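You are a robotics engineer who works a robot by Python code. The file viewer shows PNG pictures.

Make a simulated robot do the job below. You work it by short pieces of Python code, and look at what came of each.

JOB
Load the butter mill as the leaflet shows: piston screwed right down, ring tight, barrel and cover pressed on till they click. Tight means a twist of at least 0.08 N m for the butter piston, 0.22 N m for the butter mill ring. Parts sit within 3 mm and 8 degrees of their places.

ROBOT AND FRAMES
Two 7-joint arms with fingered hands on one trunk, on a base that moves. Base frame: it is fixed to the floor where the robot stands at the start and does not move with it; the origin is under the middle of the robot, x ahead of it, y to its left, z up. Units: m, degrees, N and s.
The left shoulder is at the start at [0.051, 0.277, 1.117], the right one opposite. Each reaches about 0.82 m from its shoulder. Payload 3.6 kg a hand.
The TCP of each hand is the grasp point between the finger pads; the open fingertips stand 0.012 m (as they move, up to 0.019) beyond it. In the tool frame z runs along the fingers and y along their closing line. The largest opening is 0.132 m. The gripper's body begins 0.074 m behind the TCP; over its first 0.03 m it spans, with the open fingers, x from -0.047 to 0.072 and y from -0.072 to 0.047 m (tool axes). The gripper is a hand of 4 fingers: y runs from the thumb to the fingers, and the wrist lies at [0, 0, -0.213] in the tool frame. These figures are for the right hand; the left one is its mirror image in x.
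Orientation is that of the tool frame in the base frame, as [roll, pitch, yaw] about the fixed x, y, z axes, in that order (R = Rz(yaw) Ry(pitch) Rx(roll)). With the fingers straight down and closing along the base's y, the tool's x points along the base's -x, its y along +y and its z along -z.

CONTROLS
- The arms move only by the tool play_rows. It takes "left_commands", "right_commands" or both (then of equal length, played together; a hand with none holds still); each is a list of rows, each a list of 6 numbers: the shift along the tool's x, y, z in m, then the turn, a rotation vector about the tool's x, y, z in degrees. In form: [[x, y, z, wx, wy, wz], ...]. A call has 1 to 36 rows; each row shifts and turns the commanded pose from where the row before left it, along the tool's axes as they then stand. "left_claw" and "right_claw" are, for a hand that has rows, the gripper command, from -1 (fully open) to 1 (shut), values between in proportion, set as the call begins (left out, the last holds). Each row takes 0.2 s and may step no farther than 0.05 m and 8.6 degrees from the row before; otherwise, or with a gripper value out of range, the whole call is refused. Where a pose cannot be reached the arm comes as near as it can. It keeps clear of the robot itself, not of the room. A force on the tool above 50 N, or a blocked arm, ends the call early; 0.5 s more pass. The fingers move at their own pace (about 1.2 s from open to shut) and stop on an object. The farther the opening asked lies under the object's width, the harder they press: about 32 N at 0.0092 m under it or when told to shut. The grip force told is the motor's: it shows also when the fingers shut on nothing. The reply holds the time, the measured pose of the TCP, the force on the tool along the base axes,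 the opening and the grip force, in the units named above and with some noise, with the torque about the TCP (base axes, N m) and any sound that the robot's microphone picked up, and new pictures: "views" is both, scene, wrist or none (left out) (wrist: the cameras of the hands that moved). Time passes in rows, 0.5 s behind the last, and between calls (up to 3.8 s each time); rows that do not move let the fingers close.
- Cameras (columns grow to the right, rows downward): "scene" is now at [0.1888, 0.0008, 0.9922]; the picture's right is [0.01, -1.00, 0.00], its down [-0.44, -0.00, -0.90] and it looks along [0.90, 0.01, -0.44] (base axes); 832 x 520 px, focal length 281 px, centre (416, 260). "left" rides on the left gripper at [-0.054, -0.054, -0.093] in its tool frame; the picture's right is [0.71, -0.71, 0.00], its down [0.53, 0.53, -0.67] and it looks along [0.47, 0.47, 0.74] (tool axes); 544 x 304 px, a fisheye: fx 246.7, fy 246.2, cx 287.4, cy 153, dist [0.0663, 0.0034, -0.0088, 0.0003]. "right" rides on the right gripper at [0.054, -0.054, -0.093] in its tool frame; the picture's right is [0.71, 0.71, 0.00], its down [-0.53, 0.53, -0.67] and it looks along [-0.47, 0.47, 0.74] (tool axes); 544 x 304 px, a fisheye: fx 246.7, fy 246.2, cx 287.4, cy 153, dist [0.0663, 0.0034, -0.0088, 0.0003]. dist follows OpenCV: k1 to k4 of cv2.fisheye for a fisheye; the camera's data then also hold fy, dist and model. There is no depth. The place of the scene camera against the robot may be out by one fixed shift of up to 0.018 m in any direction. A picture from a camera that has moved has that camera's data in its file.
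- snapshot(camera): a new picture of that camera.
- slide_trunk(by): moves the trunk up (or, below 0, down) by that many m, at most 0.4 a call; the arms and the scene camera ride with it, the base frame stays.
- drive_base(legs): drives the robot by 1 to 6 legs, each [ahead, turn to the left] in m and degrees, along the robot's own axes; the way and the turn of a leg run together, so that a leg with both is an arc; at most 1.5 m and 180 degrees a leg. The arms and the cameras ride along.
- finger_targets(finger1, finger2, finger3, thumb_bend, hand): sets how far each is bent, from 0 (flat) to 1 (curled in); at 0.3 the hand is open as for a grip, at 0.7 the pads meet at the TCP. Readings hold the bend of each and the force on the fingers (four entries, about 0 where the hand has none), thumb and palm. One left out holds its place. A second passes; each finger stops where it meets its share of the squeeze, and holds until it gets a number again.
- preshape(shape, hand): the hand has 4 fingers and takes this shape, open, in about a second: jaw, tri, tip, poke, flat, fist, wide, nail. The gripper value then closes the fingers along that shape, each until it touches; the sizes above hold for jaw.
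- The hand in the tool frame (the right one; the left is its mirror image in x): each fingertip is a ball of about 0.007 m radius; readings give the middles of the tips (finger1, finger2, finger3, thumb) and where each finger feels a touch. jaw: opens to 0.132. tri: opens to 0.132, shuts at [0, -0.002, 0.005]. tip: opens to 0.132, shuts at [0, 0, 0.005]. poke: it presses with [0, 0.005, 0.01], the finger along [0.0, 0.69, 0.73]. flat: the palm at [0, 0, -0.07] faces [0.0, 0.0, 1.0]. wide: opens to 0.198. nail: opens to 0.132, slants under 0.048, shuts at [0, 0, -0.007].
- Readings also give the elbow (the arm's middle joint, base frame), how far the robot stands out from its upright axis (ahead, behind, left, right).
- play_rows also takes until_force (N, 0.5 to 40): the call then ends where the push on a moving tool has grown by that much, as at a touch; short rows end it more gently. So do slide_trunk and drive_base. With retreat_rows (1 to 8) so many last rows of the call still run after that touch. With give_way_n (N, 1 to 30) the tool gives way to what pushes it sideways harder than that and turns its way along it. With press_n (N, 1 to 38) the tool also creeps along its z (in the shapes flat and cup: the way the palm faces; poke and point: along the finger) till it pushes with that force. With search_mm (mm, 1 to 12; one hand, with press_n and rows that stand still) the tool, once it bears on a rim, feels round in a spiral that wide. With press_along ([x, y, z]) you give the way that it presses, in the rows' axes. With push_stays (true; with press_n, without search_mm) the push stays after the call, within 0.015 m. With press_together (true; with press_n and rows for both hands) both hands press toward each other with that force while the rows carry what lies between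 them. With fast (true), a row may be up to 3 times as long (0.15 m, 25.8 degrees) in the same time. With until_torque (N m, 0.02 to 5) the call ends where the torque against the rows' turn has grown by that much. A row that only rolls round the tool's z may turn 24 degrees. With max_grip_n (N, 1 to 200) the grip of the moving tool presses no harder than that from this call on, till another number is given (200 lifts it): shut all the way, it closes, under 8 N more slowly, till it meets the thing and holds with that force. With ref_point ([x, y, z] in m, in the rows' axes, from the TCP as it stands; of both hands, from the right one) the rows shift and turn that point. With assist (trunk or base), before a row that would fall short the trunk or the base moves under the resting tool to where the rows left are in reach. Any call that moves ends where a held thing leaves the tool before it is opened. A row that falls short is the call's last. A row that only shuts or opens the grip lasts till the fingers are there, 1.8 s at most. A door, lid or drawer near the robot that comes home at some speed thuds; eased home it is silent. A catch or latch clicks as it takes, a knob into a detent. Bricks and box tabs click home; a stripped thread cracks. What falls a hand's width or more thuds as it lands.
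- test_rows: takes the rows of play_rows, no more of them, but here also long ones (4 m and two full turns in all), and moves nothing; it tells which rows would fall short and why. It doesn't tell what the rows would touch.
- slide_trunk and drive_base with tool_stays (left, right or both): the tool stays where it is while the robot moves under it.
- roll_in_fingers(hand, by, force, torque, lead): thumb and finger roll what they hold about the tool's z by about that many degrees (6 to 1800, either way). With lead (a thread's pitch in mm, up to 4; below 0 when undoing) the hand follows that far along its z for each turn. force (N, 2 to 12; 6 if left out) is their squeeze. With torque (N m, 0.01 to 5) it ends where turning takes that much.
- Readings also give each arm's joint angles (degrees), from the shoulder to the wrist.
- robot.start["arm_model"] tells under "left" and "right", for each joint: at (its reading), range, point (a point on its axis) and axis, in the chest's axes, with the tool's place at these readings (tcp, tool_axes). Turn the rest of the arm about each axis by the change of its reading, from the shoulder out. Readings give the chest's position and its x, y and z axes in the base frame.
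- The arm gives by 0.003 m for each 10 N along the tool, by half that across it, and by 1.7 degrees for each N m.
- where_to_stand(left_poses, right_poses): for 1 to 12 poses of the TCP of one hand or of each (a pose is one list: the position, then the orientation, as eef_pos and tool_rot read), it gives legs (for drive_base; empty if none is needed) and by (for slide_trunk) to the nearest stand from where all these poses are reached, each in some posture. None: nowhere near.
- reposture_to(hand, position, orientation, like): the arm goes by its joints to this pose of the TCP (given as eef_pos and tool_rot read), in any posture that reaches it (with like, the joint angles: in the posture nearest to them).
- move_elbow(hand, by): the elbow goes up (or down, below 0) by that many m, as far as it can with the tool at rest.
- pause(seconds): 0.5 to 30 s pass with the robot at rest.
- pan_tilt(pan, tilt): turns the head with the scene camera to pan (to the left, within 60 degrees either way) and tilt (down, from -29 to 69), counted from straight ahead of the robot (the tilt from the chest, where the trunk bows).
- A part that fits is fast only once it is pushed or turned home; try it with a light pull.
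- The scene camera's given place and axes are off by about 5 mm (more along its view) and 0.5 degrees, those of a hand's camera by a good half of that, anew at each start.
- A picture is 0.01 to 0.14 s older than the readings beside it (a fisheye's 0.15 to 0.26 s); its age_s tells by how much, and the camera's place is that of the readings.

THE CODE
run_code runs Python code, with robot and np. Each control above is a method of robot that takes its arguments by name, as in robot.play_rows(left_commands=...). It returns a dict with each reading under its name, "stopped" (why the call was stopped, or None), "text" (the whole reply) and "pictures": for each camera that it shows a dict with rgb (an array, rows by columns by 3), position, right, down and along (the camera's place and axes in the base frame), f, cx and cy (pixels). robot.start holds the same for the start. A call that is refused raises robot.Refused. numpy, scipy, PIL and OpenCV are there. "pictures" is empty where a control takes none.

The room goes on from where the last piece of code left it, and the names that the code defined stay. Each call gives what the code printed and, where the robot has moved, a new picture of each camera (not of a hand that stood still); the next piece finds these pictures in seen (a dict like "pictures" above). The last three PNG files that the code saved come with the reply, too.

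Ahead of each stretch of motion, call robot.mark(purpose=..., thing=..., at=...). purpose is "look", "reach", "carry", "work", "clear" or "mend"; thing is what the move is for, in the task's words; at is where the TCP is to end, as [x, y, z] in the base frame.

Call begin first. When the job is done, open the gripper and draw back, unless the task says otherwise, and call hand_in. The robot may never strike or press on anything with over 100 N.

Request:
begin()

```text
The code runs in /workdir/runs/start0.
clock: 0.0
left_eef_pos: [0.4331, 0.2354, 1.0659]
left_tool_rot: [180.0, 0.0, 180.0]
left_ft_force: [-0.3, -0.3, -0.2]
left_ft_torque: [-0.04, 0.0, 0.02]
left_grip_width: 0.1316
left_gripper_force: 0.1
left_shape: jaw
left_bend: [0.3, 0.3, 0.3, 0.3]
left_finger forces: [0.0, 0.0, 0.1, 0.0, 0.0, 0.0]
left_fingertips: [[-0.0725, -0.0002, 0.0048], [-0.0003, 0.0729, 0.0056], [0.0735, 0.0001, 0.0044], [0.0002, -0.073, 0.0054]]
left_joint angles: [91.3, 63.3, -55.8, 103.7, -73.5, 107.2, -25.9]
left_elbow: [0.2892, 0.4701, 1.1886]
right_eef_pos: [0.4757, -0.1697, 1.063]
right_tool_rot: [-180.0, -0.1, 180.0]
right_ft_force: [0.0, 0.0, -0.4]
right_ft_torque: [0.02, 0.0, -0.01]
right_grip_width: 0.1319
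right_gripper_force: 0.0
right_shape: jaw
right_bend: [0.3, 0.3, 0.3, 0.3]
right_finger forces: [0.0, 0.1, 0.0, 0.1, 0.0, 0.1]
right_fingertips: [[0.0724, 0.0003, 0.0051], [-0.0004, 0.0723, 0.0056], [-0.0726, -0.0008, 0.0055], [-0.0002, -0.0728, 0.0053]]
right_joint angles: [88.8, 45.1, -47.6, 90.0, 94.9, -115.2, -24.9]
right_elbow: [0.3399, -0.3915, 1.1574]
trunk travel left (down, up): [-0.375, 0.301]
robot x, y, heading: [0.0016, -0.0007, -0.2]
stands out: [0.556, 0.25, 0.538, 0.469]
chest position: [0.0105, 0.0006, 1.0987]
chest axes: [[0.9987, 0.0, -0.0503], [0.0, 1.0, 0.0], [0.0503, 0.0, 0.9987]]
head pan, tilt: [0.4, 26.2]
at 0 s; pictures: scene, right, left
```

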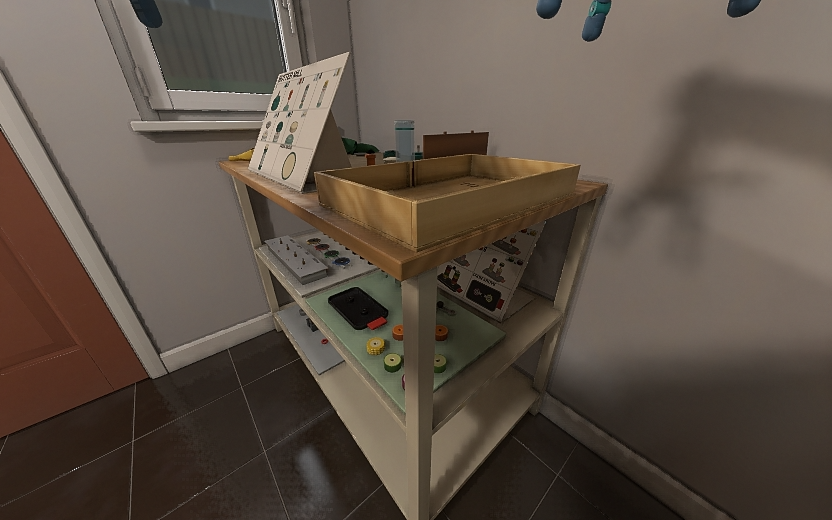

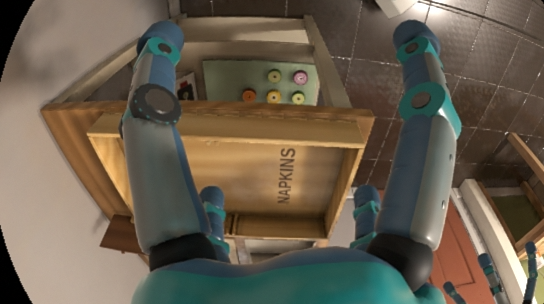

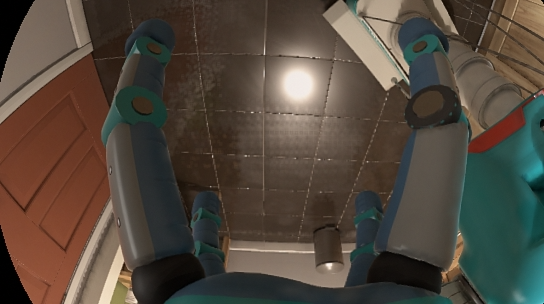

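```python
import numpy as np, cv2, json
from PIL import Image
print(robot.start.keys())
for k,v in robot.start.items():
    if k not in ('pictures','text'): print(k, v)
p=robot.start['pictures']['scene']
print({k:v for k,v in p.items() if k!='rgb'})
im=Image.fromarray(p['rgb'])
im.crop((200,30,520,230)).resize((1600,1000),Image.LANCZOS).save('a.png')
im.crop((240,200,560,420)).resize((1600,1100),Image.LANCZOS).save('b.png')
```

```text
dict_keys(['stopped', 'text', 'clock', 'left_eef_pos', 'left_tool_rot', 'left_ft_force', 'left_ft_torque', 'left_grip_width', 'left_gripper_force', 'left_shape', 'left_bend', 'left_finger forces', 'left_fingertips', 'left_joint angles', 'left_elbow', 'right_eef_pos', 'right_tool_rot', 'right_ft_force', 'right_ft_torque', 'right_grip_width', 'right_gripper_force', 'right_shape', 'right_bend', 'right_finger forces', 'right_fingertips', 'right_joint angles', 'right_elbow', 'trunk travel left (down, up)', 'robot x, y, heading', 'stands out', 'chest position', 'chest axes', 'head pan, tilt', 'pictures', 'arm_model'])
stopped None
clock 0.0
left_eef_pos [0.4331, 0.2354, 1.0659]
left_tool_rot [180.0, 0.0, 180.0]
left_ft_force [-0.3, -0.3, -0.2]
left_ft_torque [-0.04, 0.0, 0.02]
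left_grip_width 0.1316
left_gripper_force 0.1
left_shape jaw
left_bend [0.3, 0.3, 0.3, 0.3]
left_finger forces [0.0, 0.0, 0.1, 0.0, 0.0, 0.0]
left_fingertips [[-0.0725, -0.0002, 0.0048], [-0.0003, 0.0729, 0.0056], [0.0735, 0.0001, 0.0044], [0.0002, -0.073, 0.0054]]
left_joint angles [91.3, 63.3, -55.8, 103.7, -73.5, 107.2, -25.9]
left_elbow [0.2892, 0.4701, 1.1886]
right_eef_pos [0.4757, -0.1697, 1.063]
right_tool_rot [-180.0, -0.1, 180.0]
right_ft_force [0.0, 0.0, -0.4]
right_ft_torque [0.02, 0.0, -0.01]
right_grip_width 0.1319
right_gripper_force 0.0
right_shape jaw
right_bend [0.3, 0.3, 0.3, 0.3]
right_finger forces [0.0, 0.1, 0.0, 0.1, 0.0, 0.1]
right_fingertips [[0.0724, 0.0003, 0.0051], [-0.0004, 0.0723, 0.0056], [-0.0726, -0.0008, 0.0055], [-0.0002, -0.0728, 0.0053]]
right_joint angles [88.8, 45.1, -47.6, 90.0, 94.9, -115.2, -24.9]
right_elbow [0.3399, -0.3915, 1.1574]
trunk travel left (down, up) [-0.375, 0.301]
robot x, y, heading [0.0016, -0.0007, -0.2]
stands out [0.556, 0.25, 0.538, 0.469]
chest position [0.0105, 0.0006, 1.0987]
chest axes [[0.9987, 0.0, -0.0503], [0.0, 1.0, 0.0], [0.0503, 0.0, 0.9987]]
head pan, tilt [0.4, 26.2]
arm_model {'left': {'at': [91.27, 63.33, -55.78, 103.72, -73.52, 107.17, -25.9], 'range': [[-66.0, 170.0], [-23.0, 147.0], [-147.0, 147.0], [2.0, 144.0], [-164.0, 164.0], [-115.0, 115.0], [-172.0, 172.0]], 'point': [[0.0188, 0.2146, 0.0015], [0.0389, 0.2765, 0.0211], [0.1037, 0.3406, 0.0425], [0.272, 0.4691, 0.1035], [0.3327, 0.4043, 0.1417], [0.4115, 0.2361, 0.2036], [0.4142, 0.2361, 0.1487]], 'axis': [[0.0003, -0.9553, -0.2955], [-0.0231, -0.2955, 0.9551], [-0.6925, -0.6843, -0.2285], [0.4246, -0.1306, -0.8959], [-0.4023, 0.8593, -0.3159], [0.8982, 0.4372, 0.0453], [-0.0503, 0.0, 0.9987]], 'slides': [False, False, False, False, False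, False, False], 'tcp': [0.4222, 0.2361, -0.009], 'tool_axes': [[-0.9987, -0.0005, -0.0503], [-0.0005, 1.0, 0.0], [0.0503, 0.0, -0.9987]]}, 'right': {'at': [88.8, 45.09, -47.6, 90.03, 94.89, -115.21, -24.87], 'range': [[-66.0, 170.0], [-23.0, 147.0], [-147.0, 147.0], [2.0, 144.0], [-164.0, 164.0], [-115.0, 115.0], [-172.0, 172.0]], 'point': [[0.0188, -0.2146, 0.0015], [0.0389, -0.2768, 0.0203], [0.1216, -0.3192, 0.0317], [0.325, -0.3941, 0.0712], [0.3838, -0.3316, 0.1157], [0.4541, -0.1709, 0.2028], [0.4568, -0.1709, 0.1478]], 'axis': [[-0.0003, -0.9553, 0.2955], [-0.0199, -0.2954, -0.9552], [0.8834, -0.4525, 0.1216], [-0.301, -0.3491, 0.8874], [0.3587, 0.8208, 0.4446], [0.906, -0.4207, 0.0457], [0.0503, 0.0, -0.9987]], 'slides': [False, False, False, False, False, False, False], 'tcp': [0.4648, -0.1709, -0.0099], 'tool_axes': [[-0.9987, 0.0001, -0.0503], [0.0001, 1.0, 0.0], [0.0503, 0.0, -0.9987]]}}
{'position': array([1.888e-01, 8.000e-04, 9.922e-01]), 'right': array([ 0.0066, -1.    ,  0.    ]), 'down': array([-0.4431, -0.0029, -0.8965]), 'along': array([ 0.8965,  0.0059, -0.4431]), 'f': 281.2, 'cx': 416.0, 'cy': 260.0, 'age_s': 0.024}
at 0 s; pictures: a.png, b.png
```

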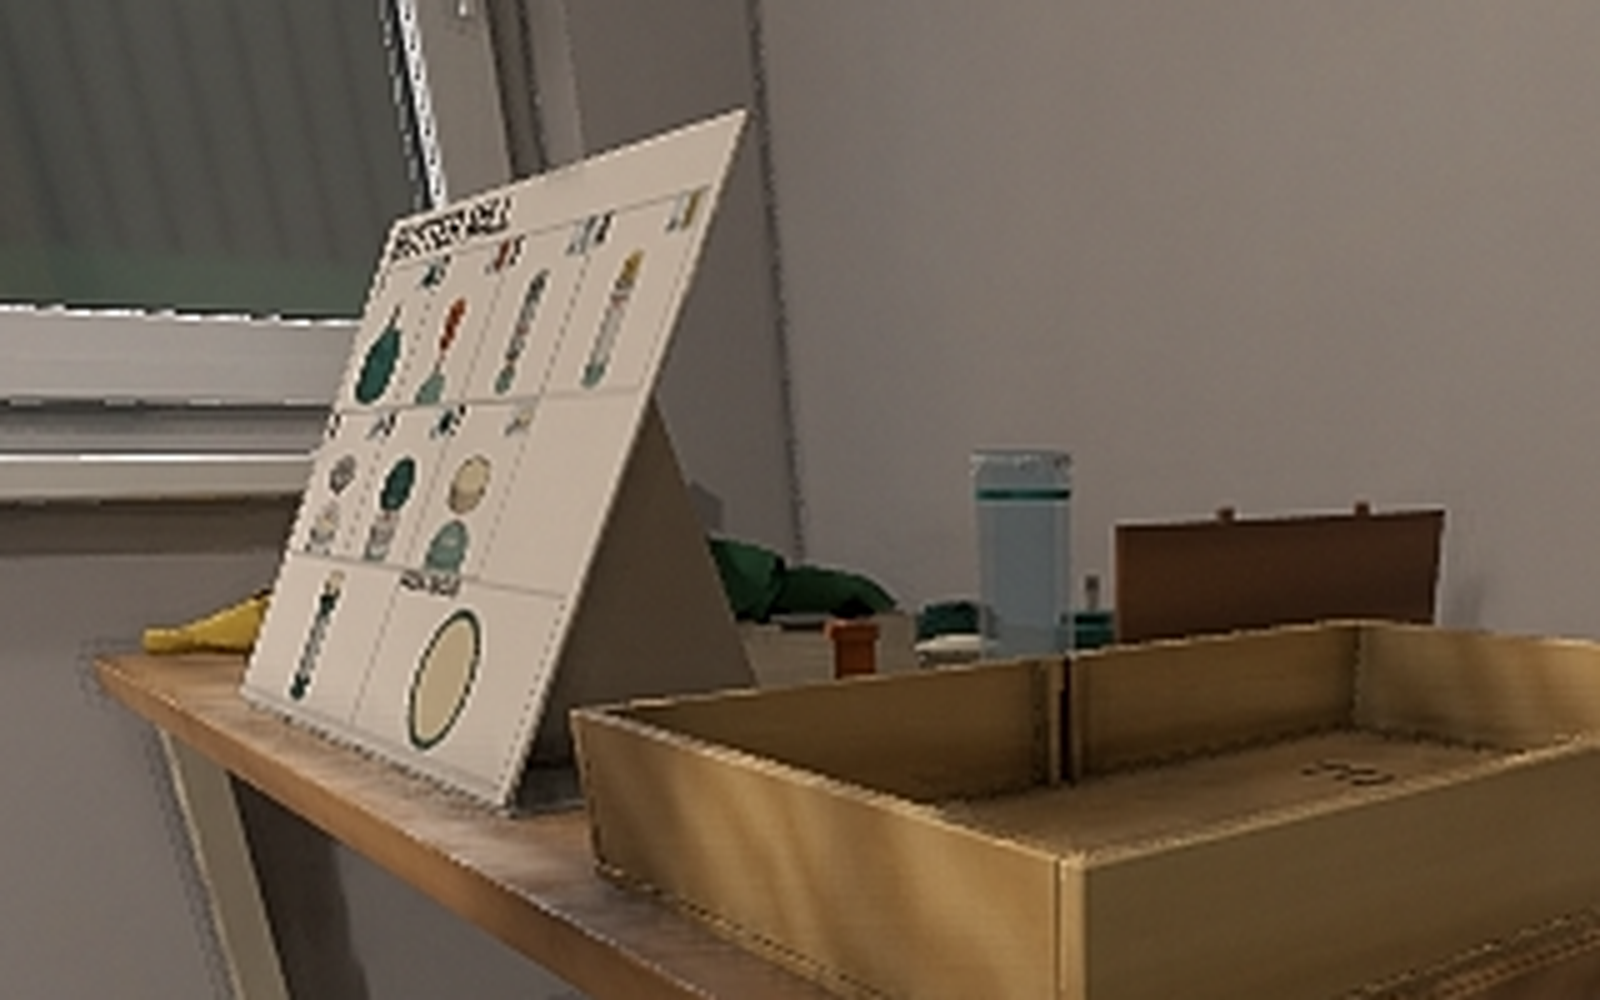

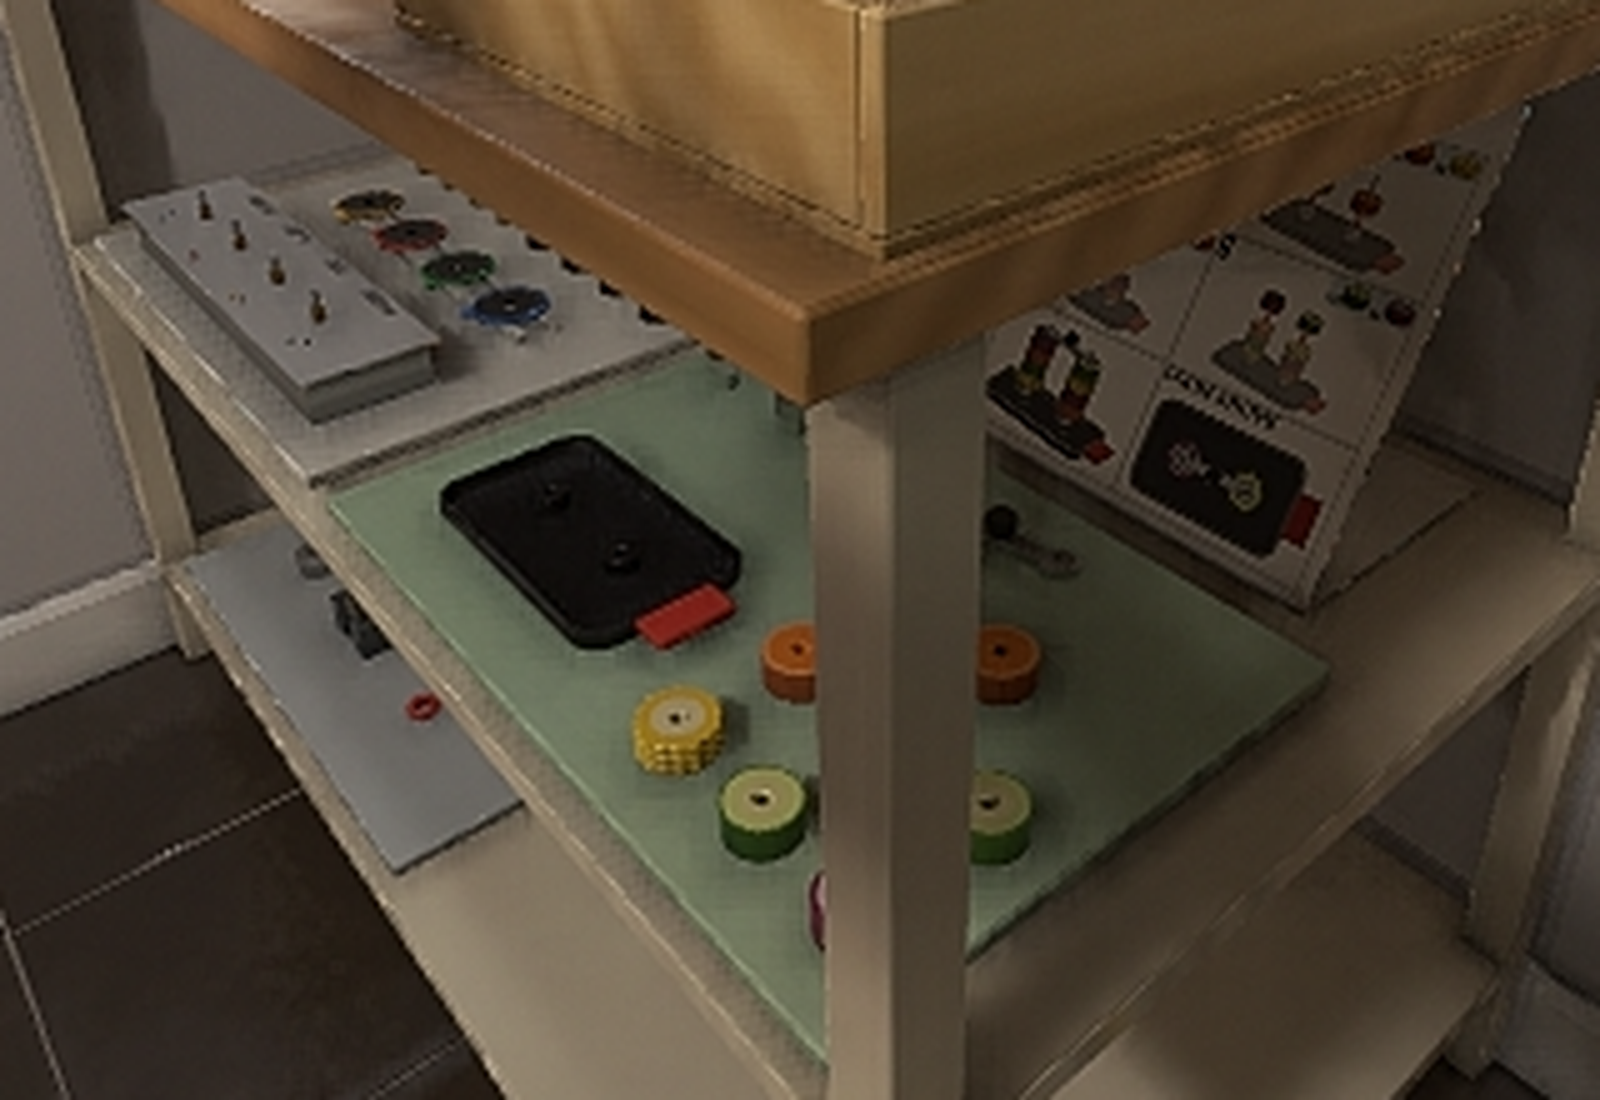

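```python
def ray(p,u,v):
    if 'dist' in p and p.get('dist') is not None:
        K=np.array([[p['f'],0,p['cx']],[0,p.get('fy',p['f']),p['cy']],[0,0,1]])
        x,y=cv2.fisheye.undistortPoints(np.array([[[u,v]]],float),K,np.array(p['dist'],float))[0,0]
    else:
        x=(u-p['cx'])/p['f']; y=(v-p['cy'])/p['f']
    d=np.array(p['along'])+x*np.array(p['right'])+y*np.array(p['down'])
    return np.array(p['position'],float), d/np.linalg.norm(d)
def onz(p,u,v,z):
    o,d=ray(p,u,v); return o+d*(z-o[2])/d[2]
def proj(p,X):
    X=np.atleast_2d(np.array(X,float))-np.array(p['position'])
    c=np.stack([X@np.array(p['right']),X@np.array(p['down']),X@np.array(p['along'])],1)
    if 'dist' in p and p.get('dist') is not None:
        r=np.hypot(c[:,0],c[:,1]); th=np.arctan2(r,c[:,2]); k=p['dist']
        td=th*(1+k[0]*th**2+k[1]*th**4+k[2]*th**6+k[3]*th**8)
        s=td/np.maximum(r,1e-12)
        return np.stack([p['cx']+p['f']*c[:,0]*s,p['cy']+p.get('fy',p['f'])*c[:,1]*s],1)
    return np.stack([p['cx']+p['f']*c[:,0]/c[:,2],p['cy']+p['f']*c[:,1]/c[:,2]],1)
P0=robot.start['pictures']
p=P0['scene']
for n,(u,v) in dict(rleg=(535,414),lleg=(279,331),wallL=(165,375),wallL2=(275,333),door=(0,437),wallR=(545,417),wallR2=(700,520)).items():
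    print(n,onz(p,u,v,0).round(3))
for z in (0.8,0.82,0.85,0.88):
    print(z,[onz(p,u,v,z).round(3) for u,v in [(402,262),(608,184),(218,162)]])
print({k:v for k,v in P0['right'].items() if k!='rgb'})
Image.fromarray(P0['right']['rgb']).resize((1632,912),Image.LANCZOS).save('a.png')
Image.fromarray(P0['left']['rgb']).resize((1632,912),Image.LANCZOS).save('b.png')
```

```text
rleg [ 0.886 -0.444  0.   ]
lleg [1.347 0.731 0.   ]
wallL [ 1.058  1.1   -0.   ]
wallL2 [1.331 0.745 0.   ]
door [ 0.787  1.462 -0.   ]
wallR [ 0.874 -0.477 -0.   ]
wallR2 [ 0.574 -0.784 -0.   ]
0.8 [array([0.571, 0.025, 0.8  ]), array([ 1.166, -0.646,  0.8  ]), array([1.728, 1.047, 0.8  ])]
0.82 [array([0.531, 0.022, 0.82 ]), array([ 1.064, -0.579,  0.82 ]), array([1.568, 0.938, 0.82 ])]
0.85 [array([0.471, 0.018, 0.85 ]), array([ 0.912, -0.478,  0.85 ]), array([1.327, 0.775, 0.85 ])]
0.88 [array([0.412, 0.015, 0.88 ]), array([ 0.759, -0.377,  0.88 ]), array([1.087, 0.611, 0.88 ])]
{'position': array([ 0.421 , -0.2246,  1.1553]), 'right': array([-7.072e-01,  7.070e-01,  2.000e-04]), 'down': array([0.5264, 0.5264, 0.6677]), 'along': array([ 0.4721,  0.4723, -0.7444]), 'f': 246.7, 'cx': 287.4, 'cy': 153.0, 'fy': 246.2, 'dist': array([ 0.0663,  0.0034, -0.0088,  0.0003]), 'model': 'fisheye', 'age_s': 0.199}
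at 0 s; pictures: a.png, b.png
```

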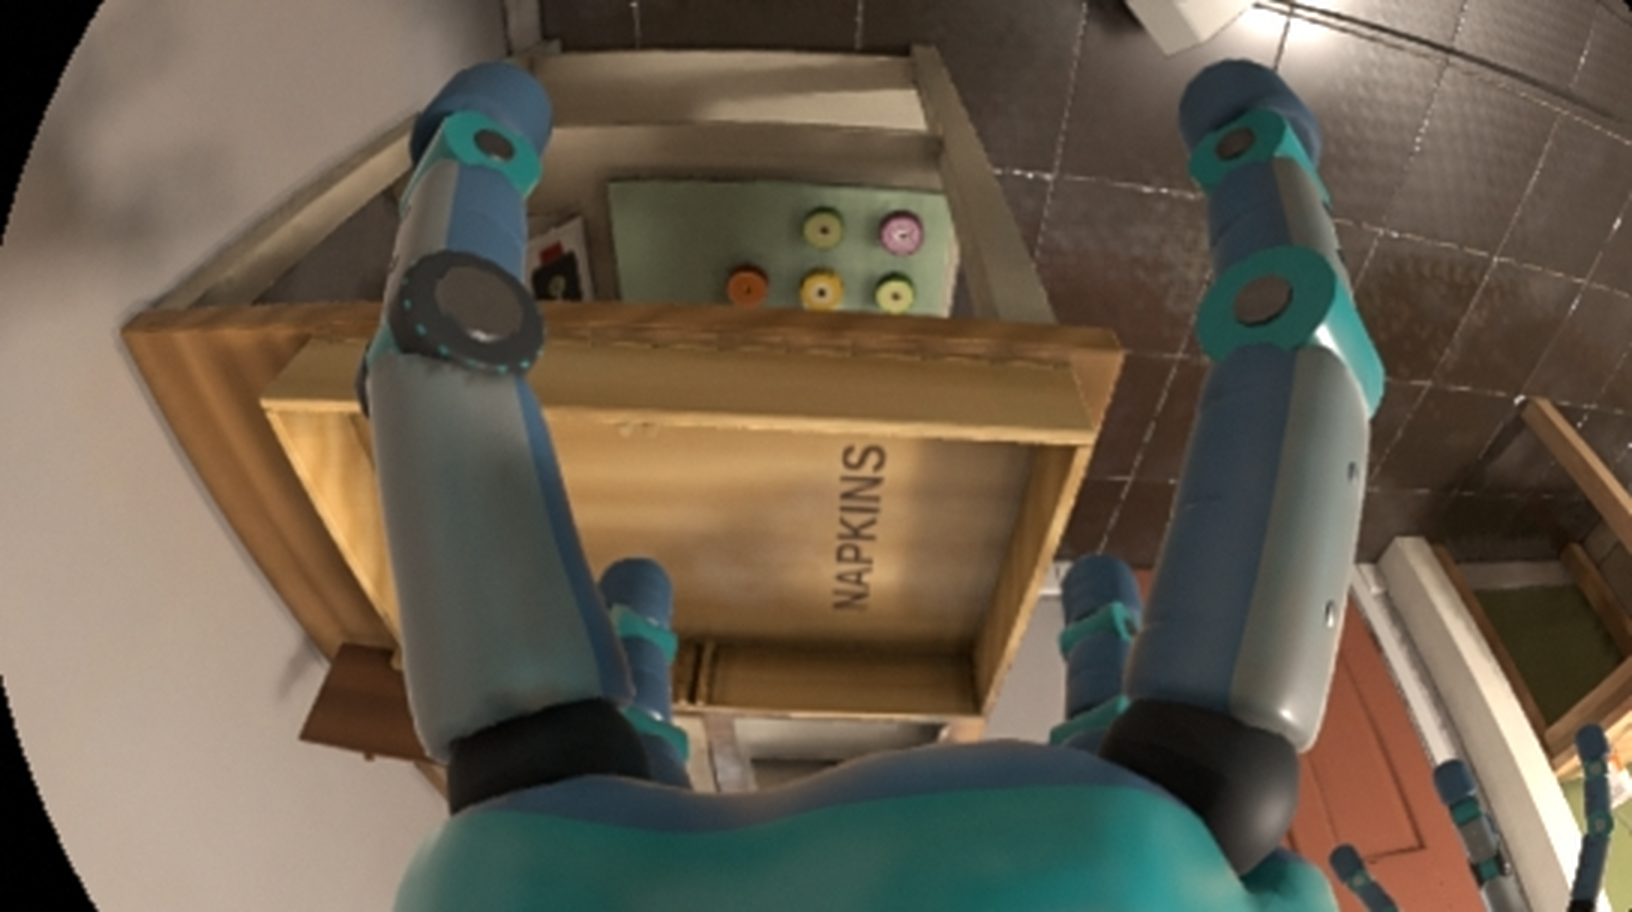

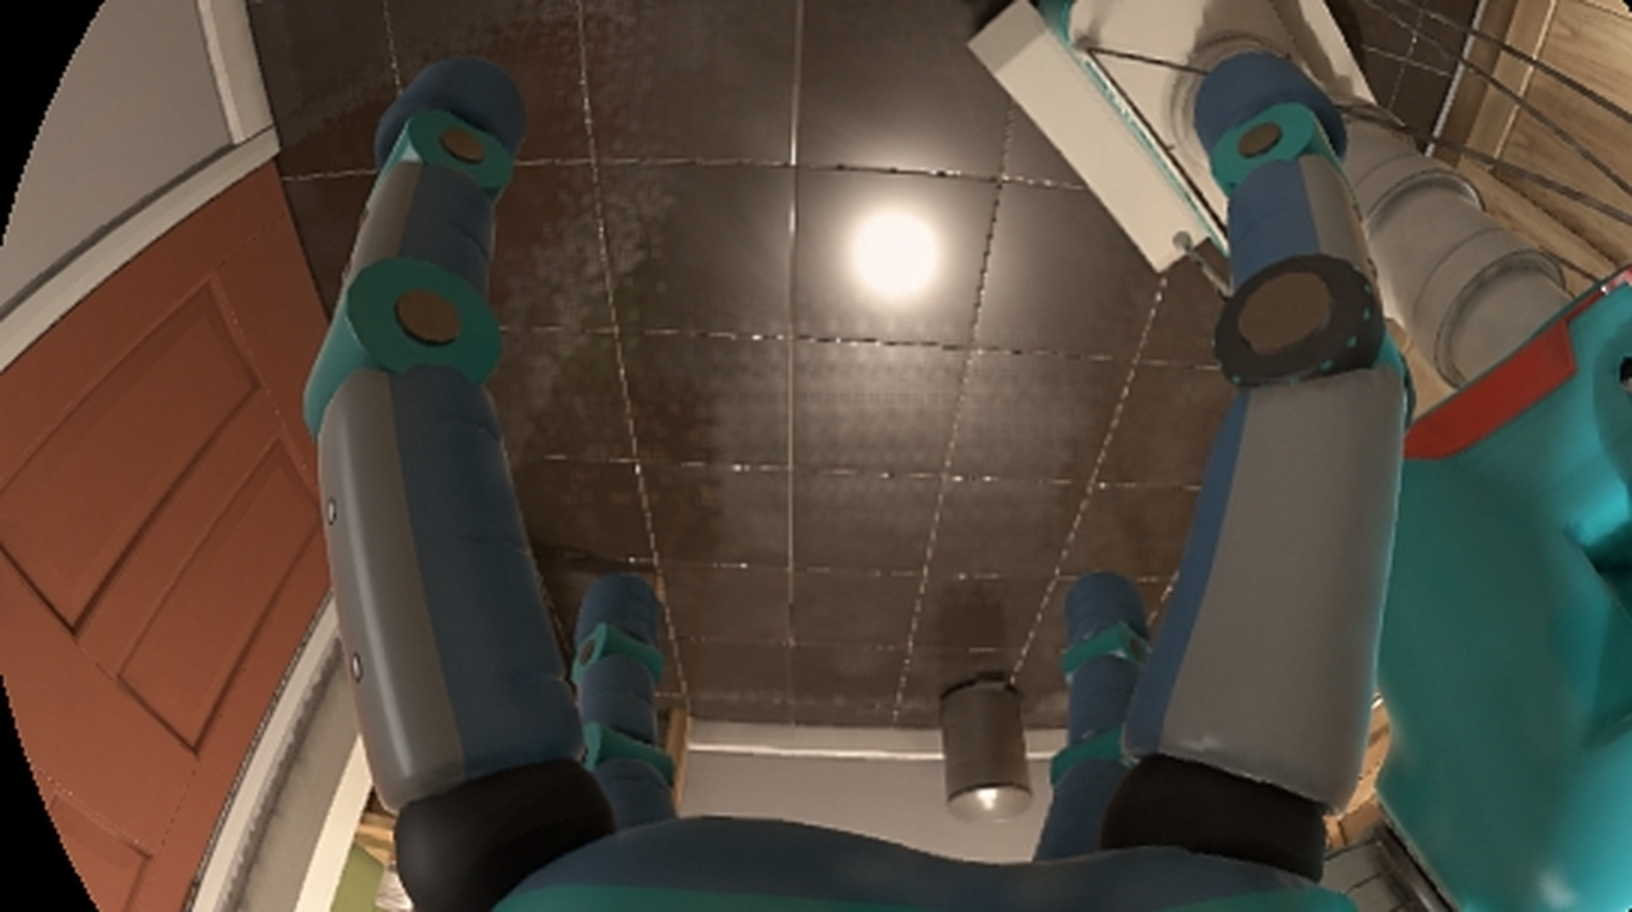

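```python
# triangulate the near corner from scene + right cam
def tri(obs):
    A=np.zeros((3,3));b=np.zeros(3)
    for p,u,v in obs:
        o,d=ray(p,u,v);M=np.eye(3)-np.outer(d,d);A+=M;b+=M@o
    X=np.linalg.solve(A,b)
    return X,[np.round(proj(p,X)[0]-[u,v],1) for p,u,v in obs]
print(tri([(P0['scene'],402,262),(P0['right'],1122/3,350/3)]))
print(tri([(P0['scene'],608,184),(P0['right'],124/3,328/3)]))
print(tri([(P0['scene'],416,202),(P0['right'],1095/3,442/3)]))
print(tri([(P0['scene'],579,165),(P0['right'],264/3,405/3)]))
print(tri([(P0['scene'],314.5,172.5),(P0['right'],985/3,714/3)]))
C=np.array([0.471,0.018]); ex=np.array([0.664,-0.747]); ey=np.array([0.747,0.664])
for n,(u,v) in dict(leafL=(249,169),leafR=(302,192),leafback=(352,167),piston=(371,166),barrel=(404,163),banana=(230,160),ring=(390,160),trayc=(416,251),trayl=(319,204)).items():
    X=onz(P0['scene'],u,v,0.85); print(n,X.round(3),((X[:2]-C)@ex).round(3),((X[:2]-C)@ey).round(3))
```

```text
(array([0.47059021, 0.01575001, 0.84769672]), [array([2.4, 2.1]), array([0.8, 2.2])])
(array([ 0.84672219, -0.43353471,  0.86326237]), [array([-0.6, -0.2]), array([-0.2, -0.6])])
(array([0.49660599, 0.0010328 , 0.90987502]), [array([1.6, 1.7]), array([0.7, 1.8])])
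(array([ 0.75226411, -0.30565157,  0.91736267]), [array([-0.4, -0.2]), array([-0.2, -0.5])])
(array([0.69323209, 0.17611829, 0.90606979]), [array([3.1, 3.5]), array([1.7, 3. ])])
leafL [1.152 0.559 0.85 ] 0.048 0.868
leafR [0.818 0.26  0.85 ] 0.05 0.42
leafback [1.199 0.228 0.85 ] 0.326 0.683
piston [1.224 0.166 0.85 ] 0.389 0.661
barrel [1.303 0.053 0.85 ] 0.526 0.645
banana [1.39  0.766 0.85 ] 0.052 1.183
ring [1.394 0.115 0.85 ] 0.541 0.754
trayc [0.501 0.003 0.85 ] 0.031 0.013
trayl [0.717 0.19  0.85 ] 0.035 0.298
at 0 s; pictures: none, as the robot has not moved
```

```python
robot.mark(purpose="look",thing="butter mill parts and leaflet",at=[0.476,-0.17,1.34])
r=robot.slide_trunk(by=0.28)
print(r['text'])
s=robot.snapshot(camera='scene'); p=s['pictures']['scene']; S1=p
print({k:v for k,v in p.items() if k!='rgb'})
Image.fromarray(p['rgb']).crop((200,100,600,350)).resize((1600,1000),Image.LANCZOS).save('a.png')
```

```text
clock: 3.8
left_eef_pos: [0.4337, 0.2369, 1.3444]
left_tool_rot: [180.0, 0.0, 180.0]
left_ft_force: [-0.3, 0.4, -0.4]
left_ft_torque: [0.01, 0.02, 0.02]
left_grip_width: 0.1316
left_gripper_force: 0.1
left_shape: jaw
left_bend: [0.3, 0.3, 0.3, 0.3]
left_finger forces: [0.1, 0.0, 0.0, 0.0, 0.0, 0.0]
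left_fingertips: [[-0.0725, -0.0002, 0.0048], [-0.0003, 0.0729, 0.0056], [0.0735, 0.0001, 0.0044], [0.0002, -0.073, 0.0054]]
left_joint angles: [84.7, 58.8, -49.6, 100.7, -77.3, 111.9, -26.5]
left_elbow: [0.2899, 0.4633, 1.4461]
right_eef_pos: [0.4766, -0.1713, 1.3422]
right_tool_rot: [-180.0, -0.1, 180.0]
right_ft_force: [-0.5, -0.5, -0.4]
right_ft_torque: [-0.02, 0.06, 0.0]
right_grip_width: 0.1319
right_gripper_force: 0.1
right_shape: jaw
right_bend: [0.3, 0.3, 0.3, 0.3]
right_finger forces: [0.0, 0.1, 0.0, 0.1, 0.0, 0.0]
right_fingertips: [[0.0724, 0.0003, 0.0051], [-0.0004, 0.0723, 0.0056], [-0.0726, -0.0008, 0.0055], [-0.0002, -0.0728, 0.0053]]
right_joint angles: [86.4, 43.0, -47.5, 86.8, 93.3, -115.6, -27.1]
right_elbow: [0.3315, -0.3878, 1.4298]
trunk travel left (down, up): [-0.655, 0.021]
robot x, y, heading: [0.0016, -0.0007, -0.2]
stands out: [0.557, 0.25, 0.533, 0.463]
chest position: [0.0016, -0.0005, 1.3744]
chest axes: [[1.0, 0.0, -0.0013], [0.0, 1.0, 0.0], [0.0013, 0.0, 1.0]]
head pan, tilt: [0.4, 26.2]
{'position': array([1.8770e-01, 7.0000e-04, 1.2731e+00]), 'right': array([ 0.0066, -1.    ,  0.    ]), 'down': array([-0.4433, -0.0029, -0.8964]), 'along': array([ 0.8964,  0.0059, -0.4433]), 'f': 281.2, 'cx': 416.0, 'cy': 260.0, 'age_s': 0.021}
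at 4 s; pictures: scene, right, left, a.png
```

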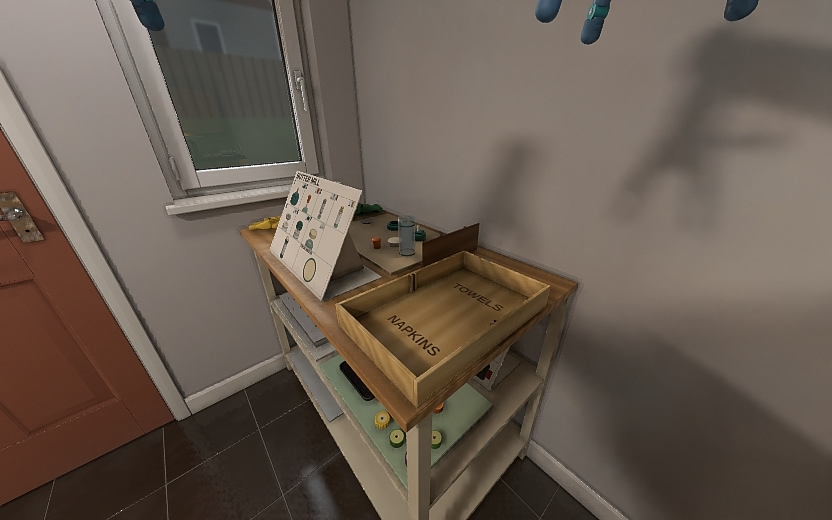

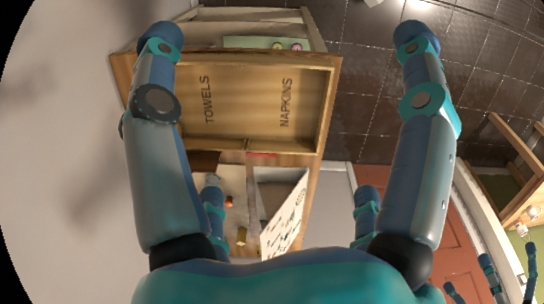

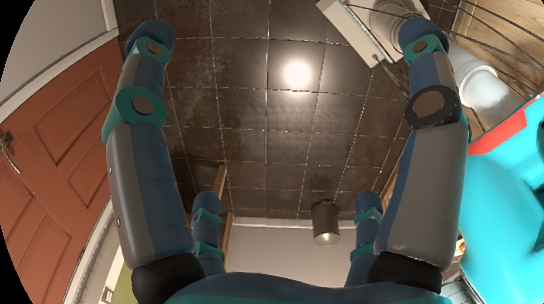

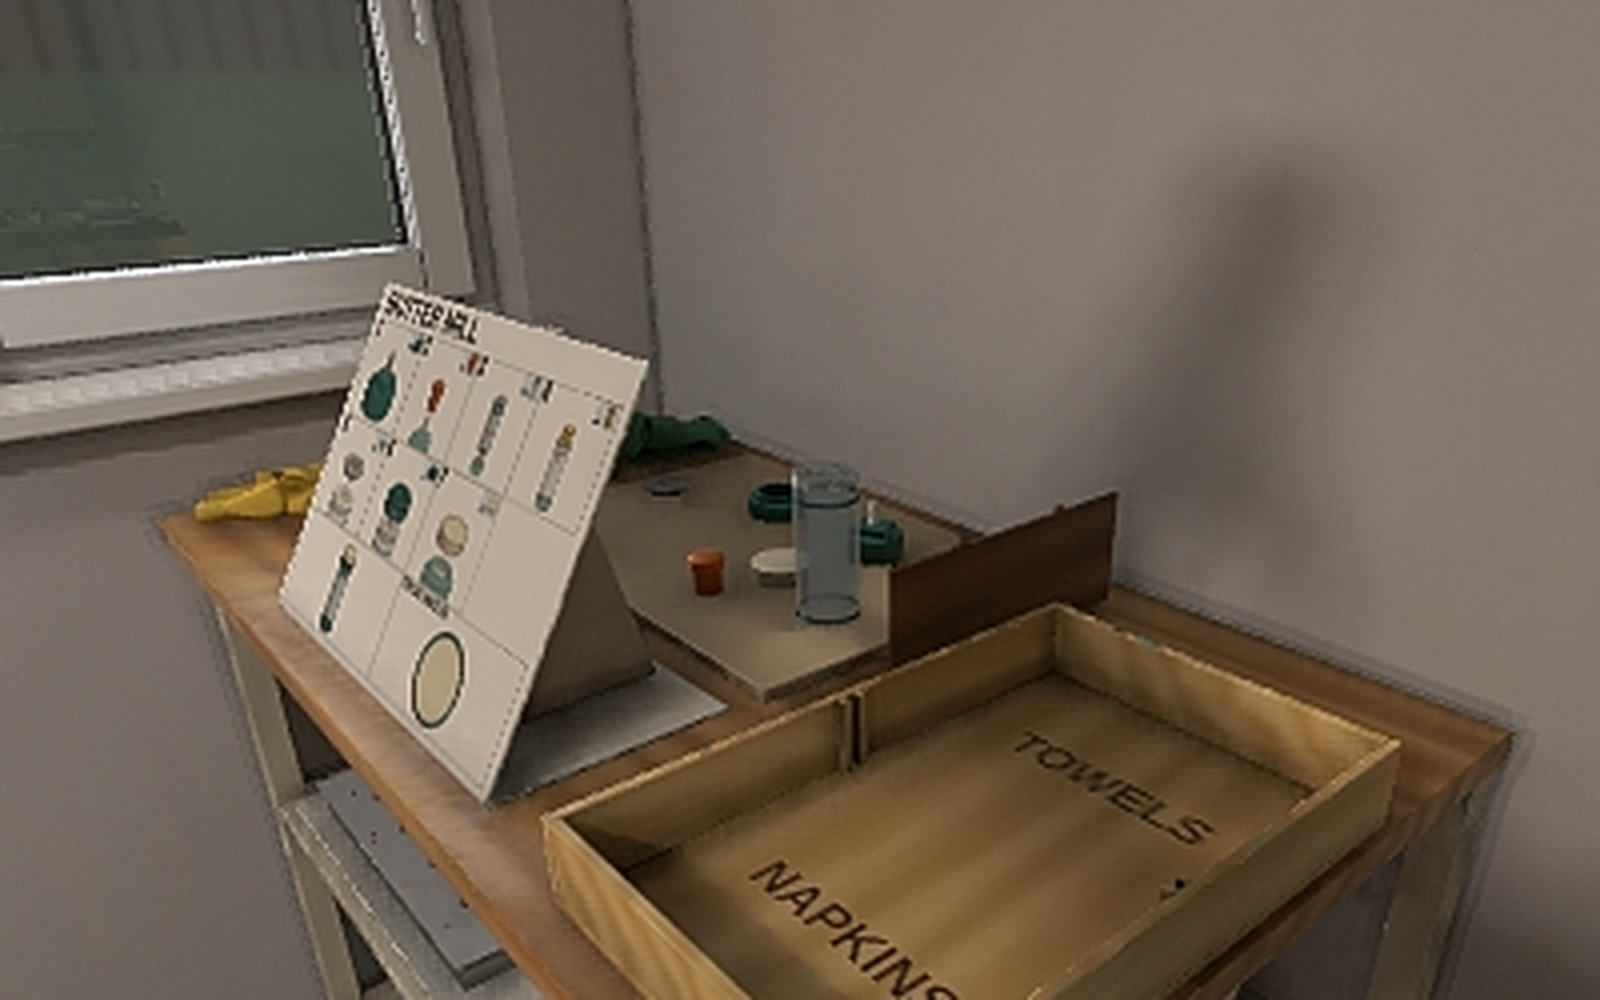

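```python
S0=P0['scene']
def z1(u,v): return (200+u/4,100+v/4)
def z0(u,v): return (200+u/5,30+v/5)
pts=dict(
 leafTL=(z0(394,217),z1(388,285)),
 leafTR=(z0(748,110),z1(648,360)),
 leafBR=(z0(508,810),z1(486,803)),
 leafBL=(z0(243,695),z1(279,603)),
 cartFL=(z0(92,660),z1(158,520)),
 cartBR=((608,184),z1(1512,735)),
 cartFR=((402,262),(408,417)),
 barreltop=(z0(1022,455),z1(826,474)),
 pistontop=(z0(853,624),z1(706,555)),
 spindle=(z0(1092,577),z1(870,503)),
 boardTL=(z0(1117,527),z1(891,570)),
 boardTR=(z0(1445,510),z1(1117,492)),
 trayNL=(z0(573,710),z1(543,820)),
)
W={}
for n,(a,b) in pts.items():
    X,e=tri([(S0,*a),(S1,*b)]);W[n]=X;print(n,X.round(3),e)
C=W['cartFR'][:2]; ey=(W['cartFL']-W['cartFR'])[:2]; print(np.linalg.norm(ey)); ey/=np.linalg.norm(ey); ex=np.array([ey[1],-ey[0]])
print(np.degrees(np.arctan2(ex[1],ex[0])))
for n,X in W.items(): print(n,((X[:2]-C)@ex).round(3),((X[:2]-C)@ey).round(3),X[2].round(3))
p=seen['right']; Image.fromarray(p['rgb']).crop((150,120,380,290)).resize((1380,1020),Image.LANCZOS).save('a.png')
```

```text
leafTL [1.181 0.414 1.119] [array([0.2, 0. ]), array([-0.1,  0. ])]
leafTR [0.892 0.141 1.119] [array([0.4, 0. ]), array([-0.3,  0. ])]
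leafBR [0.792 0.25  0.856] [array([ 0.1, -0. ]), array([-0.1,  0. ])]
leafBL [1.098 0.529 0.858] [array([ 0.2, -0. ]), array([-0.1,  0. ])]
cartFL [1.331 0.774 0.85 ] [array([ 0.4, -0. ]), array([-0.4,  0.1])]
cartBR [ 0.881 -0.458  0.856] [array([-0., -0.]), array([-0., -0.])]
cartFR [0.482 0.017 0.845] [array([ 1.5, -0.1]), array([-1.1,  0.1])]
barreltop [1.056 0.038 0.992] [array([ 0.3, -0. ]), array([-0.3,  0. ])]
pistontop [1.115 0.147 0.898] [array([ 0.1, -0. ]), array([-0.1,  0. ])]
spindle [1.193e+00 1.000e-03 9.200e-01] [array([-0.3, -0. ]), array([ 0.3, -0. ])]
boardTL [ 0.932 -0.013  0.961] [array([ 0.3, -0. ]), array([-0.3, -0. ])]
boardTR [ 1.098 -0.208  0.963] [array([-0.1, -0. ]), array([ 0.1, -0. ])]
trayNL [0.693 0.18  0.913] [array([ 0.3, -0. ]), array([-0.2,  0. ])]
1.1373298197325201
-48.300511902335
leafTL 0.168 0.786 1.119
leafTR 0.181 0.388 1.119
leafBR 0.033 0.386 0.856
leafBL 0.028 0.8 0.858
cartFL -0.0 1.137 0.85
cartBR 0.62 -0.018 0.856
cartFR 0.0 0.0 0.845
barreltop 0.367 0.442 0.992
pistontop 0.324 0.559 0.898
spindle 0.485 0.52 0.92
boardTL 0.322 0.316 0.961
boardTR 0.578 0.31 0.963
trayNL 0.019 0.266 0.913
at 4 s; pictures: a.png
```

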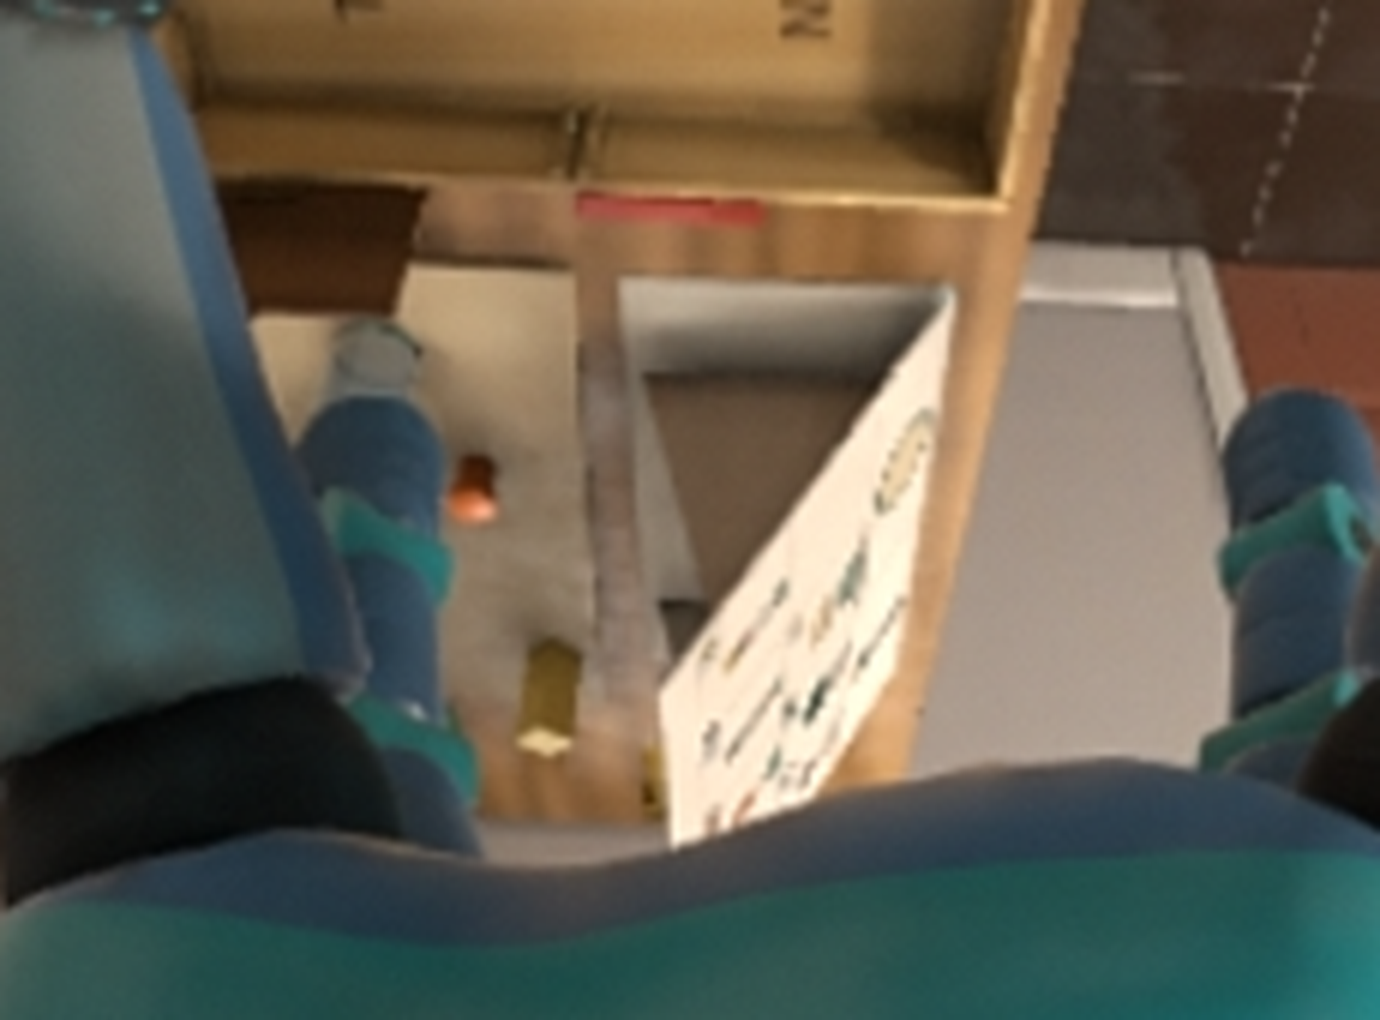

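```python
def cw(a,b,z): 
    q=C+a*ex+b*ey; return [float(q[0]),float(q[1]),float(z)]
def wc(X): 
    X=np.array(X); return np.array([(X[:2]-C)@ex,(X[:2]-C)@ey,X[2]])
HD=-48.3
for nm,ps in dict(spindle=[cw(.485,.52,.9)],piston=[cw(.324,.56,.89)],far=[cw(.55,.65,.88)],hi=[cw(.485,.52,1.1)]).items():
  for hand in ('left','right'):
    try:
        r=robot.where_to_stand(**{hand+'_poses':[q+[180,0,180+HD] for q in ps]})
        print(nm,hand,r['text'])
    except Exception as e: print(nm,hand,e)
L1=seen['left']
print(tri([(P0['left'],968/3,42/3),(L1,317,3)]))
print(tri([(P0['left'],1160/3,272/3),(L1,369,68)]))
Image.fromarray(L1['rgb']).crop((280,0,544,150)).resize((1584,900),Image.LANCZOS).save('a.png')
Image.fromarray(seen['right']['rgb']).crop((380,60,544,304)).resize((820,1220),Image.LANCZOS).save('b.png')
```

```text
spindle left legs: [[0.0, -39.8], [0.5858, 0.0], [0.0, -20.2]]
by: -0.3
spindle right legs: [[0.0, 38.7], [0.9605, 0.0], [0.0, -8.7]]
by: -0.2
piston left legs: [[0.0, 45.0], [0.6364, 0.0], [0.0, -135.0]]
by: -0.2
piston right legs: [[0.0, 39.8], [0.5858, 0.0], [0.0, -9.8]]
by: -0.3
far left legs: None
by: None
far right legs: [[0.0, 38.7], [0.9605, 0.0], [0.0, -8.7]]
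by: -0.3
hi left legs: [[0.0, -39.8], [0.5858, 0.0], [0.0, -20.2]]
by: -0.1
hi right legs: [[0.0, 38.7], [0.9605, 0.0], [0.0, -8.7]]
by: 0.0
(array([0.26929561, 0.2091788 , 0.17663117]), [array([ 1. , -0.5]), array([-0.8,  0.4])])
(array([-0.18044307,  0.21752152,  0.18412055]), [array([-0.8,  0.6]), array([ 0.7, -0.5])])
at 4 s; pictures: scene, a.png, b.png
```

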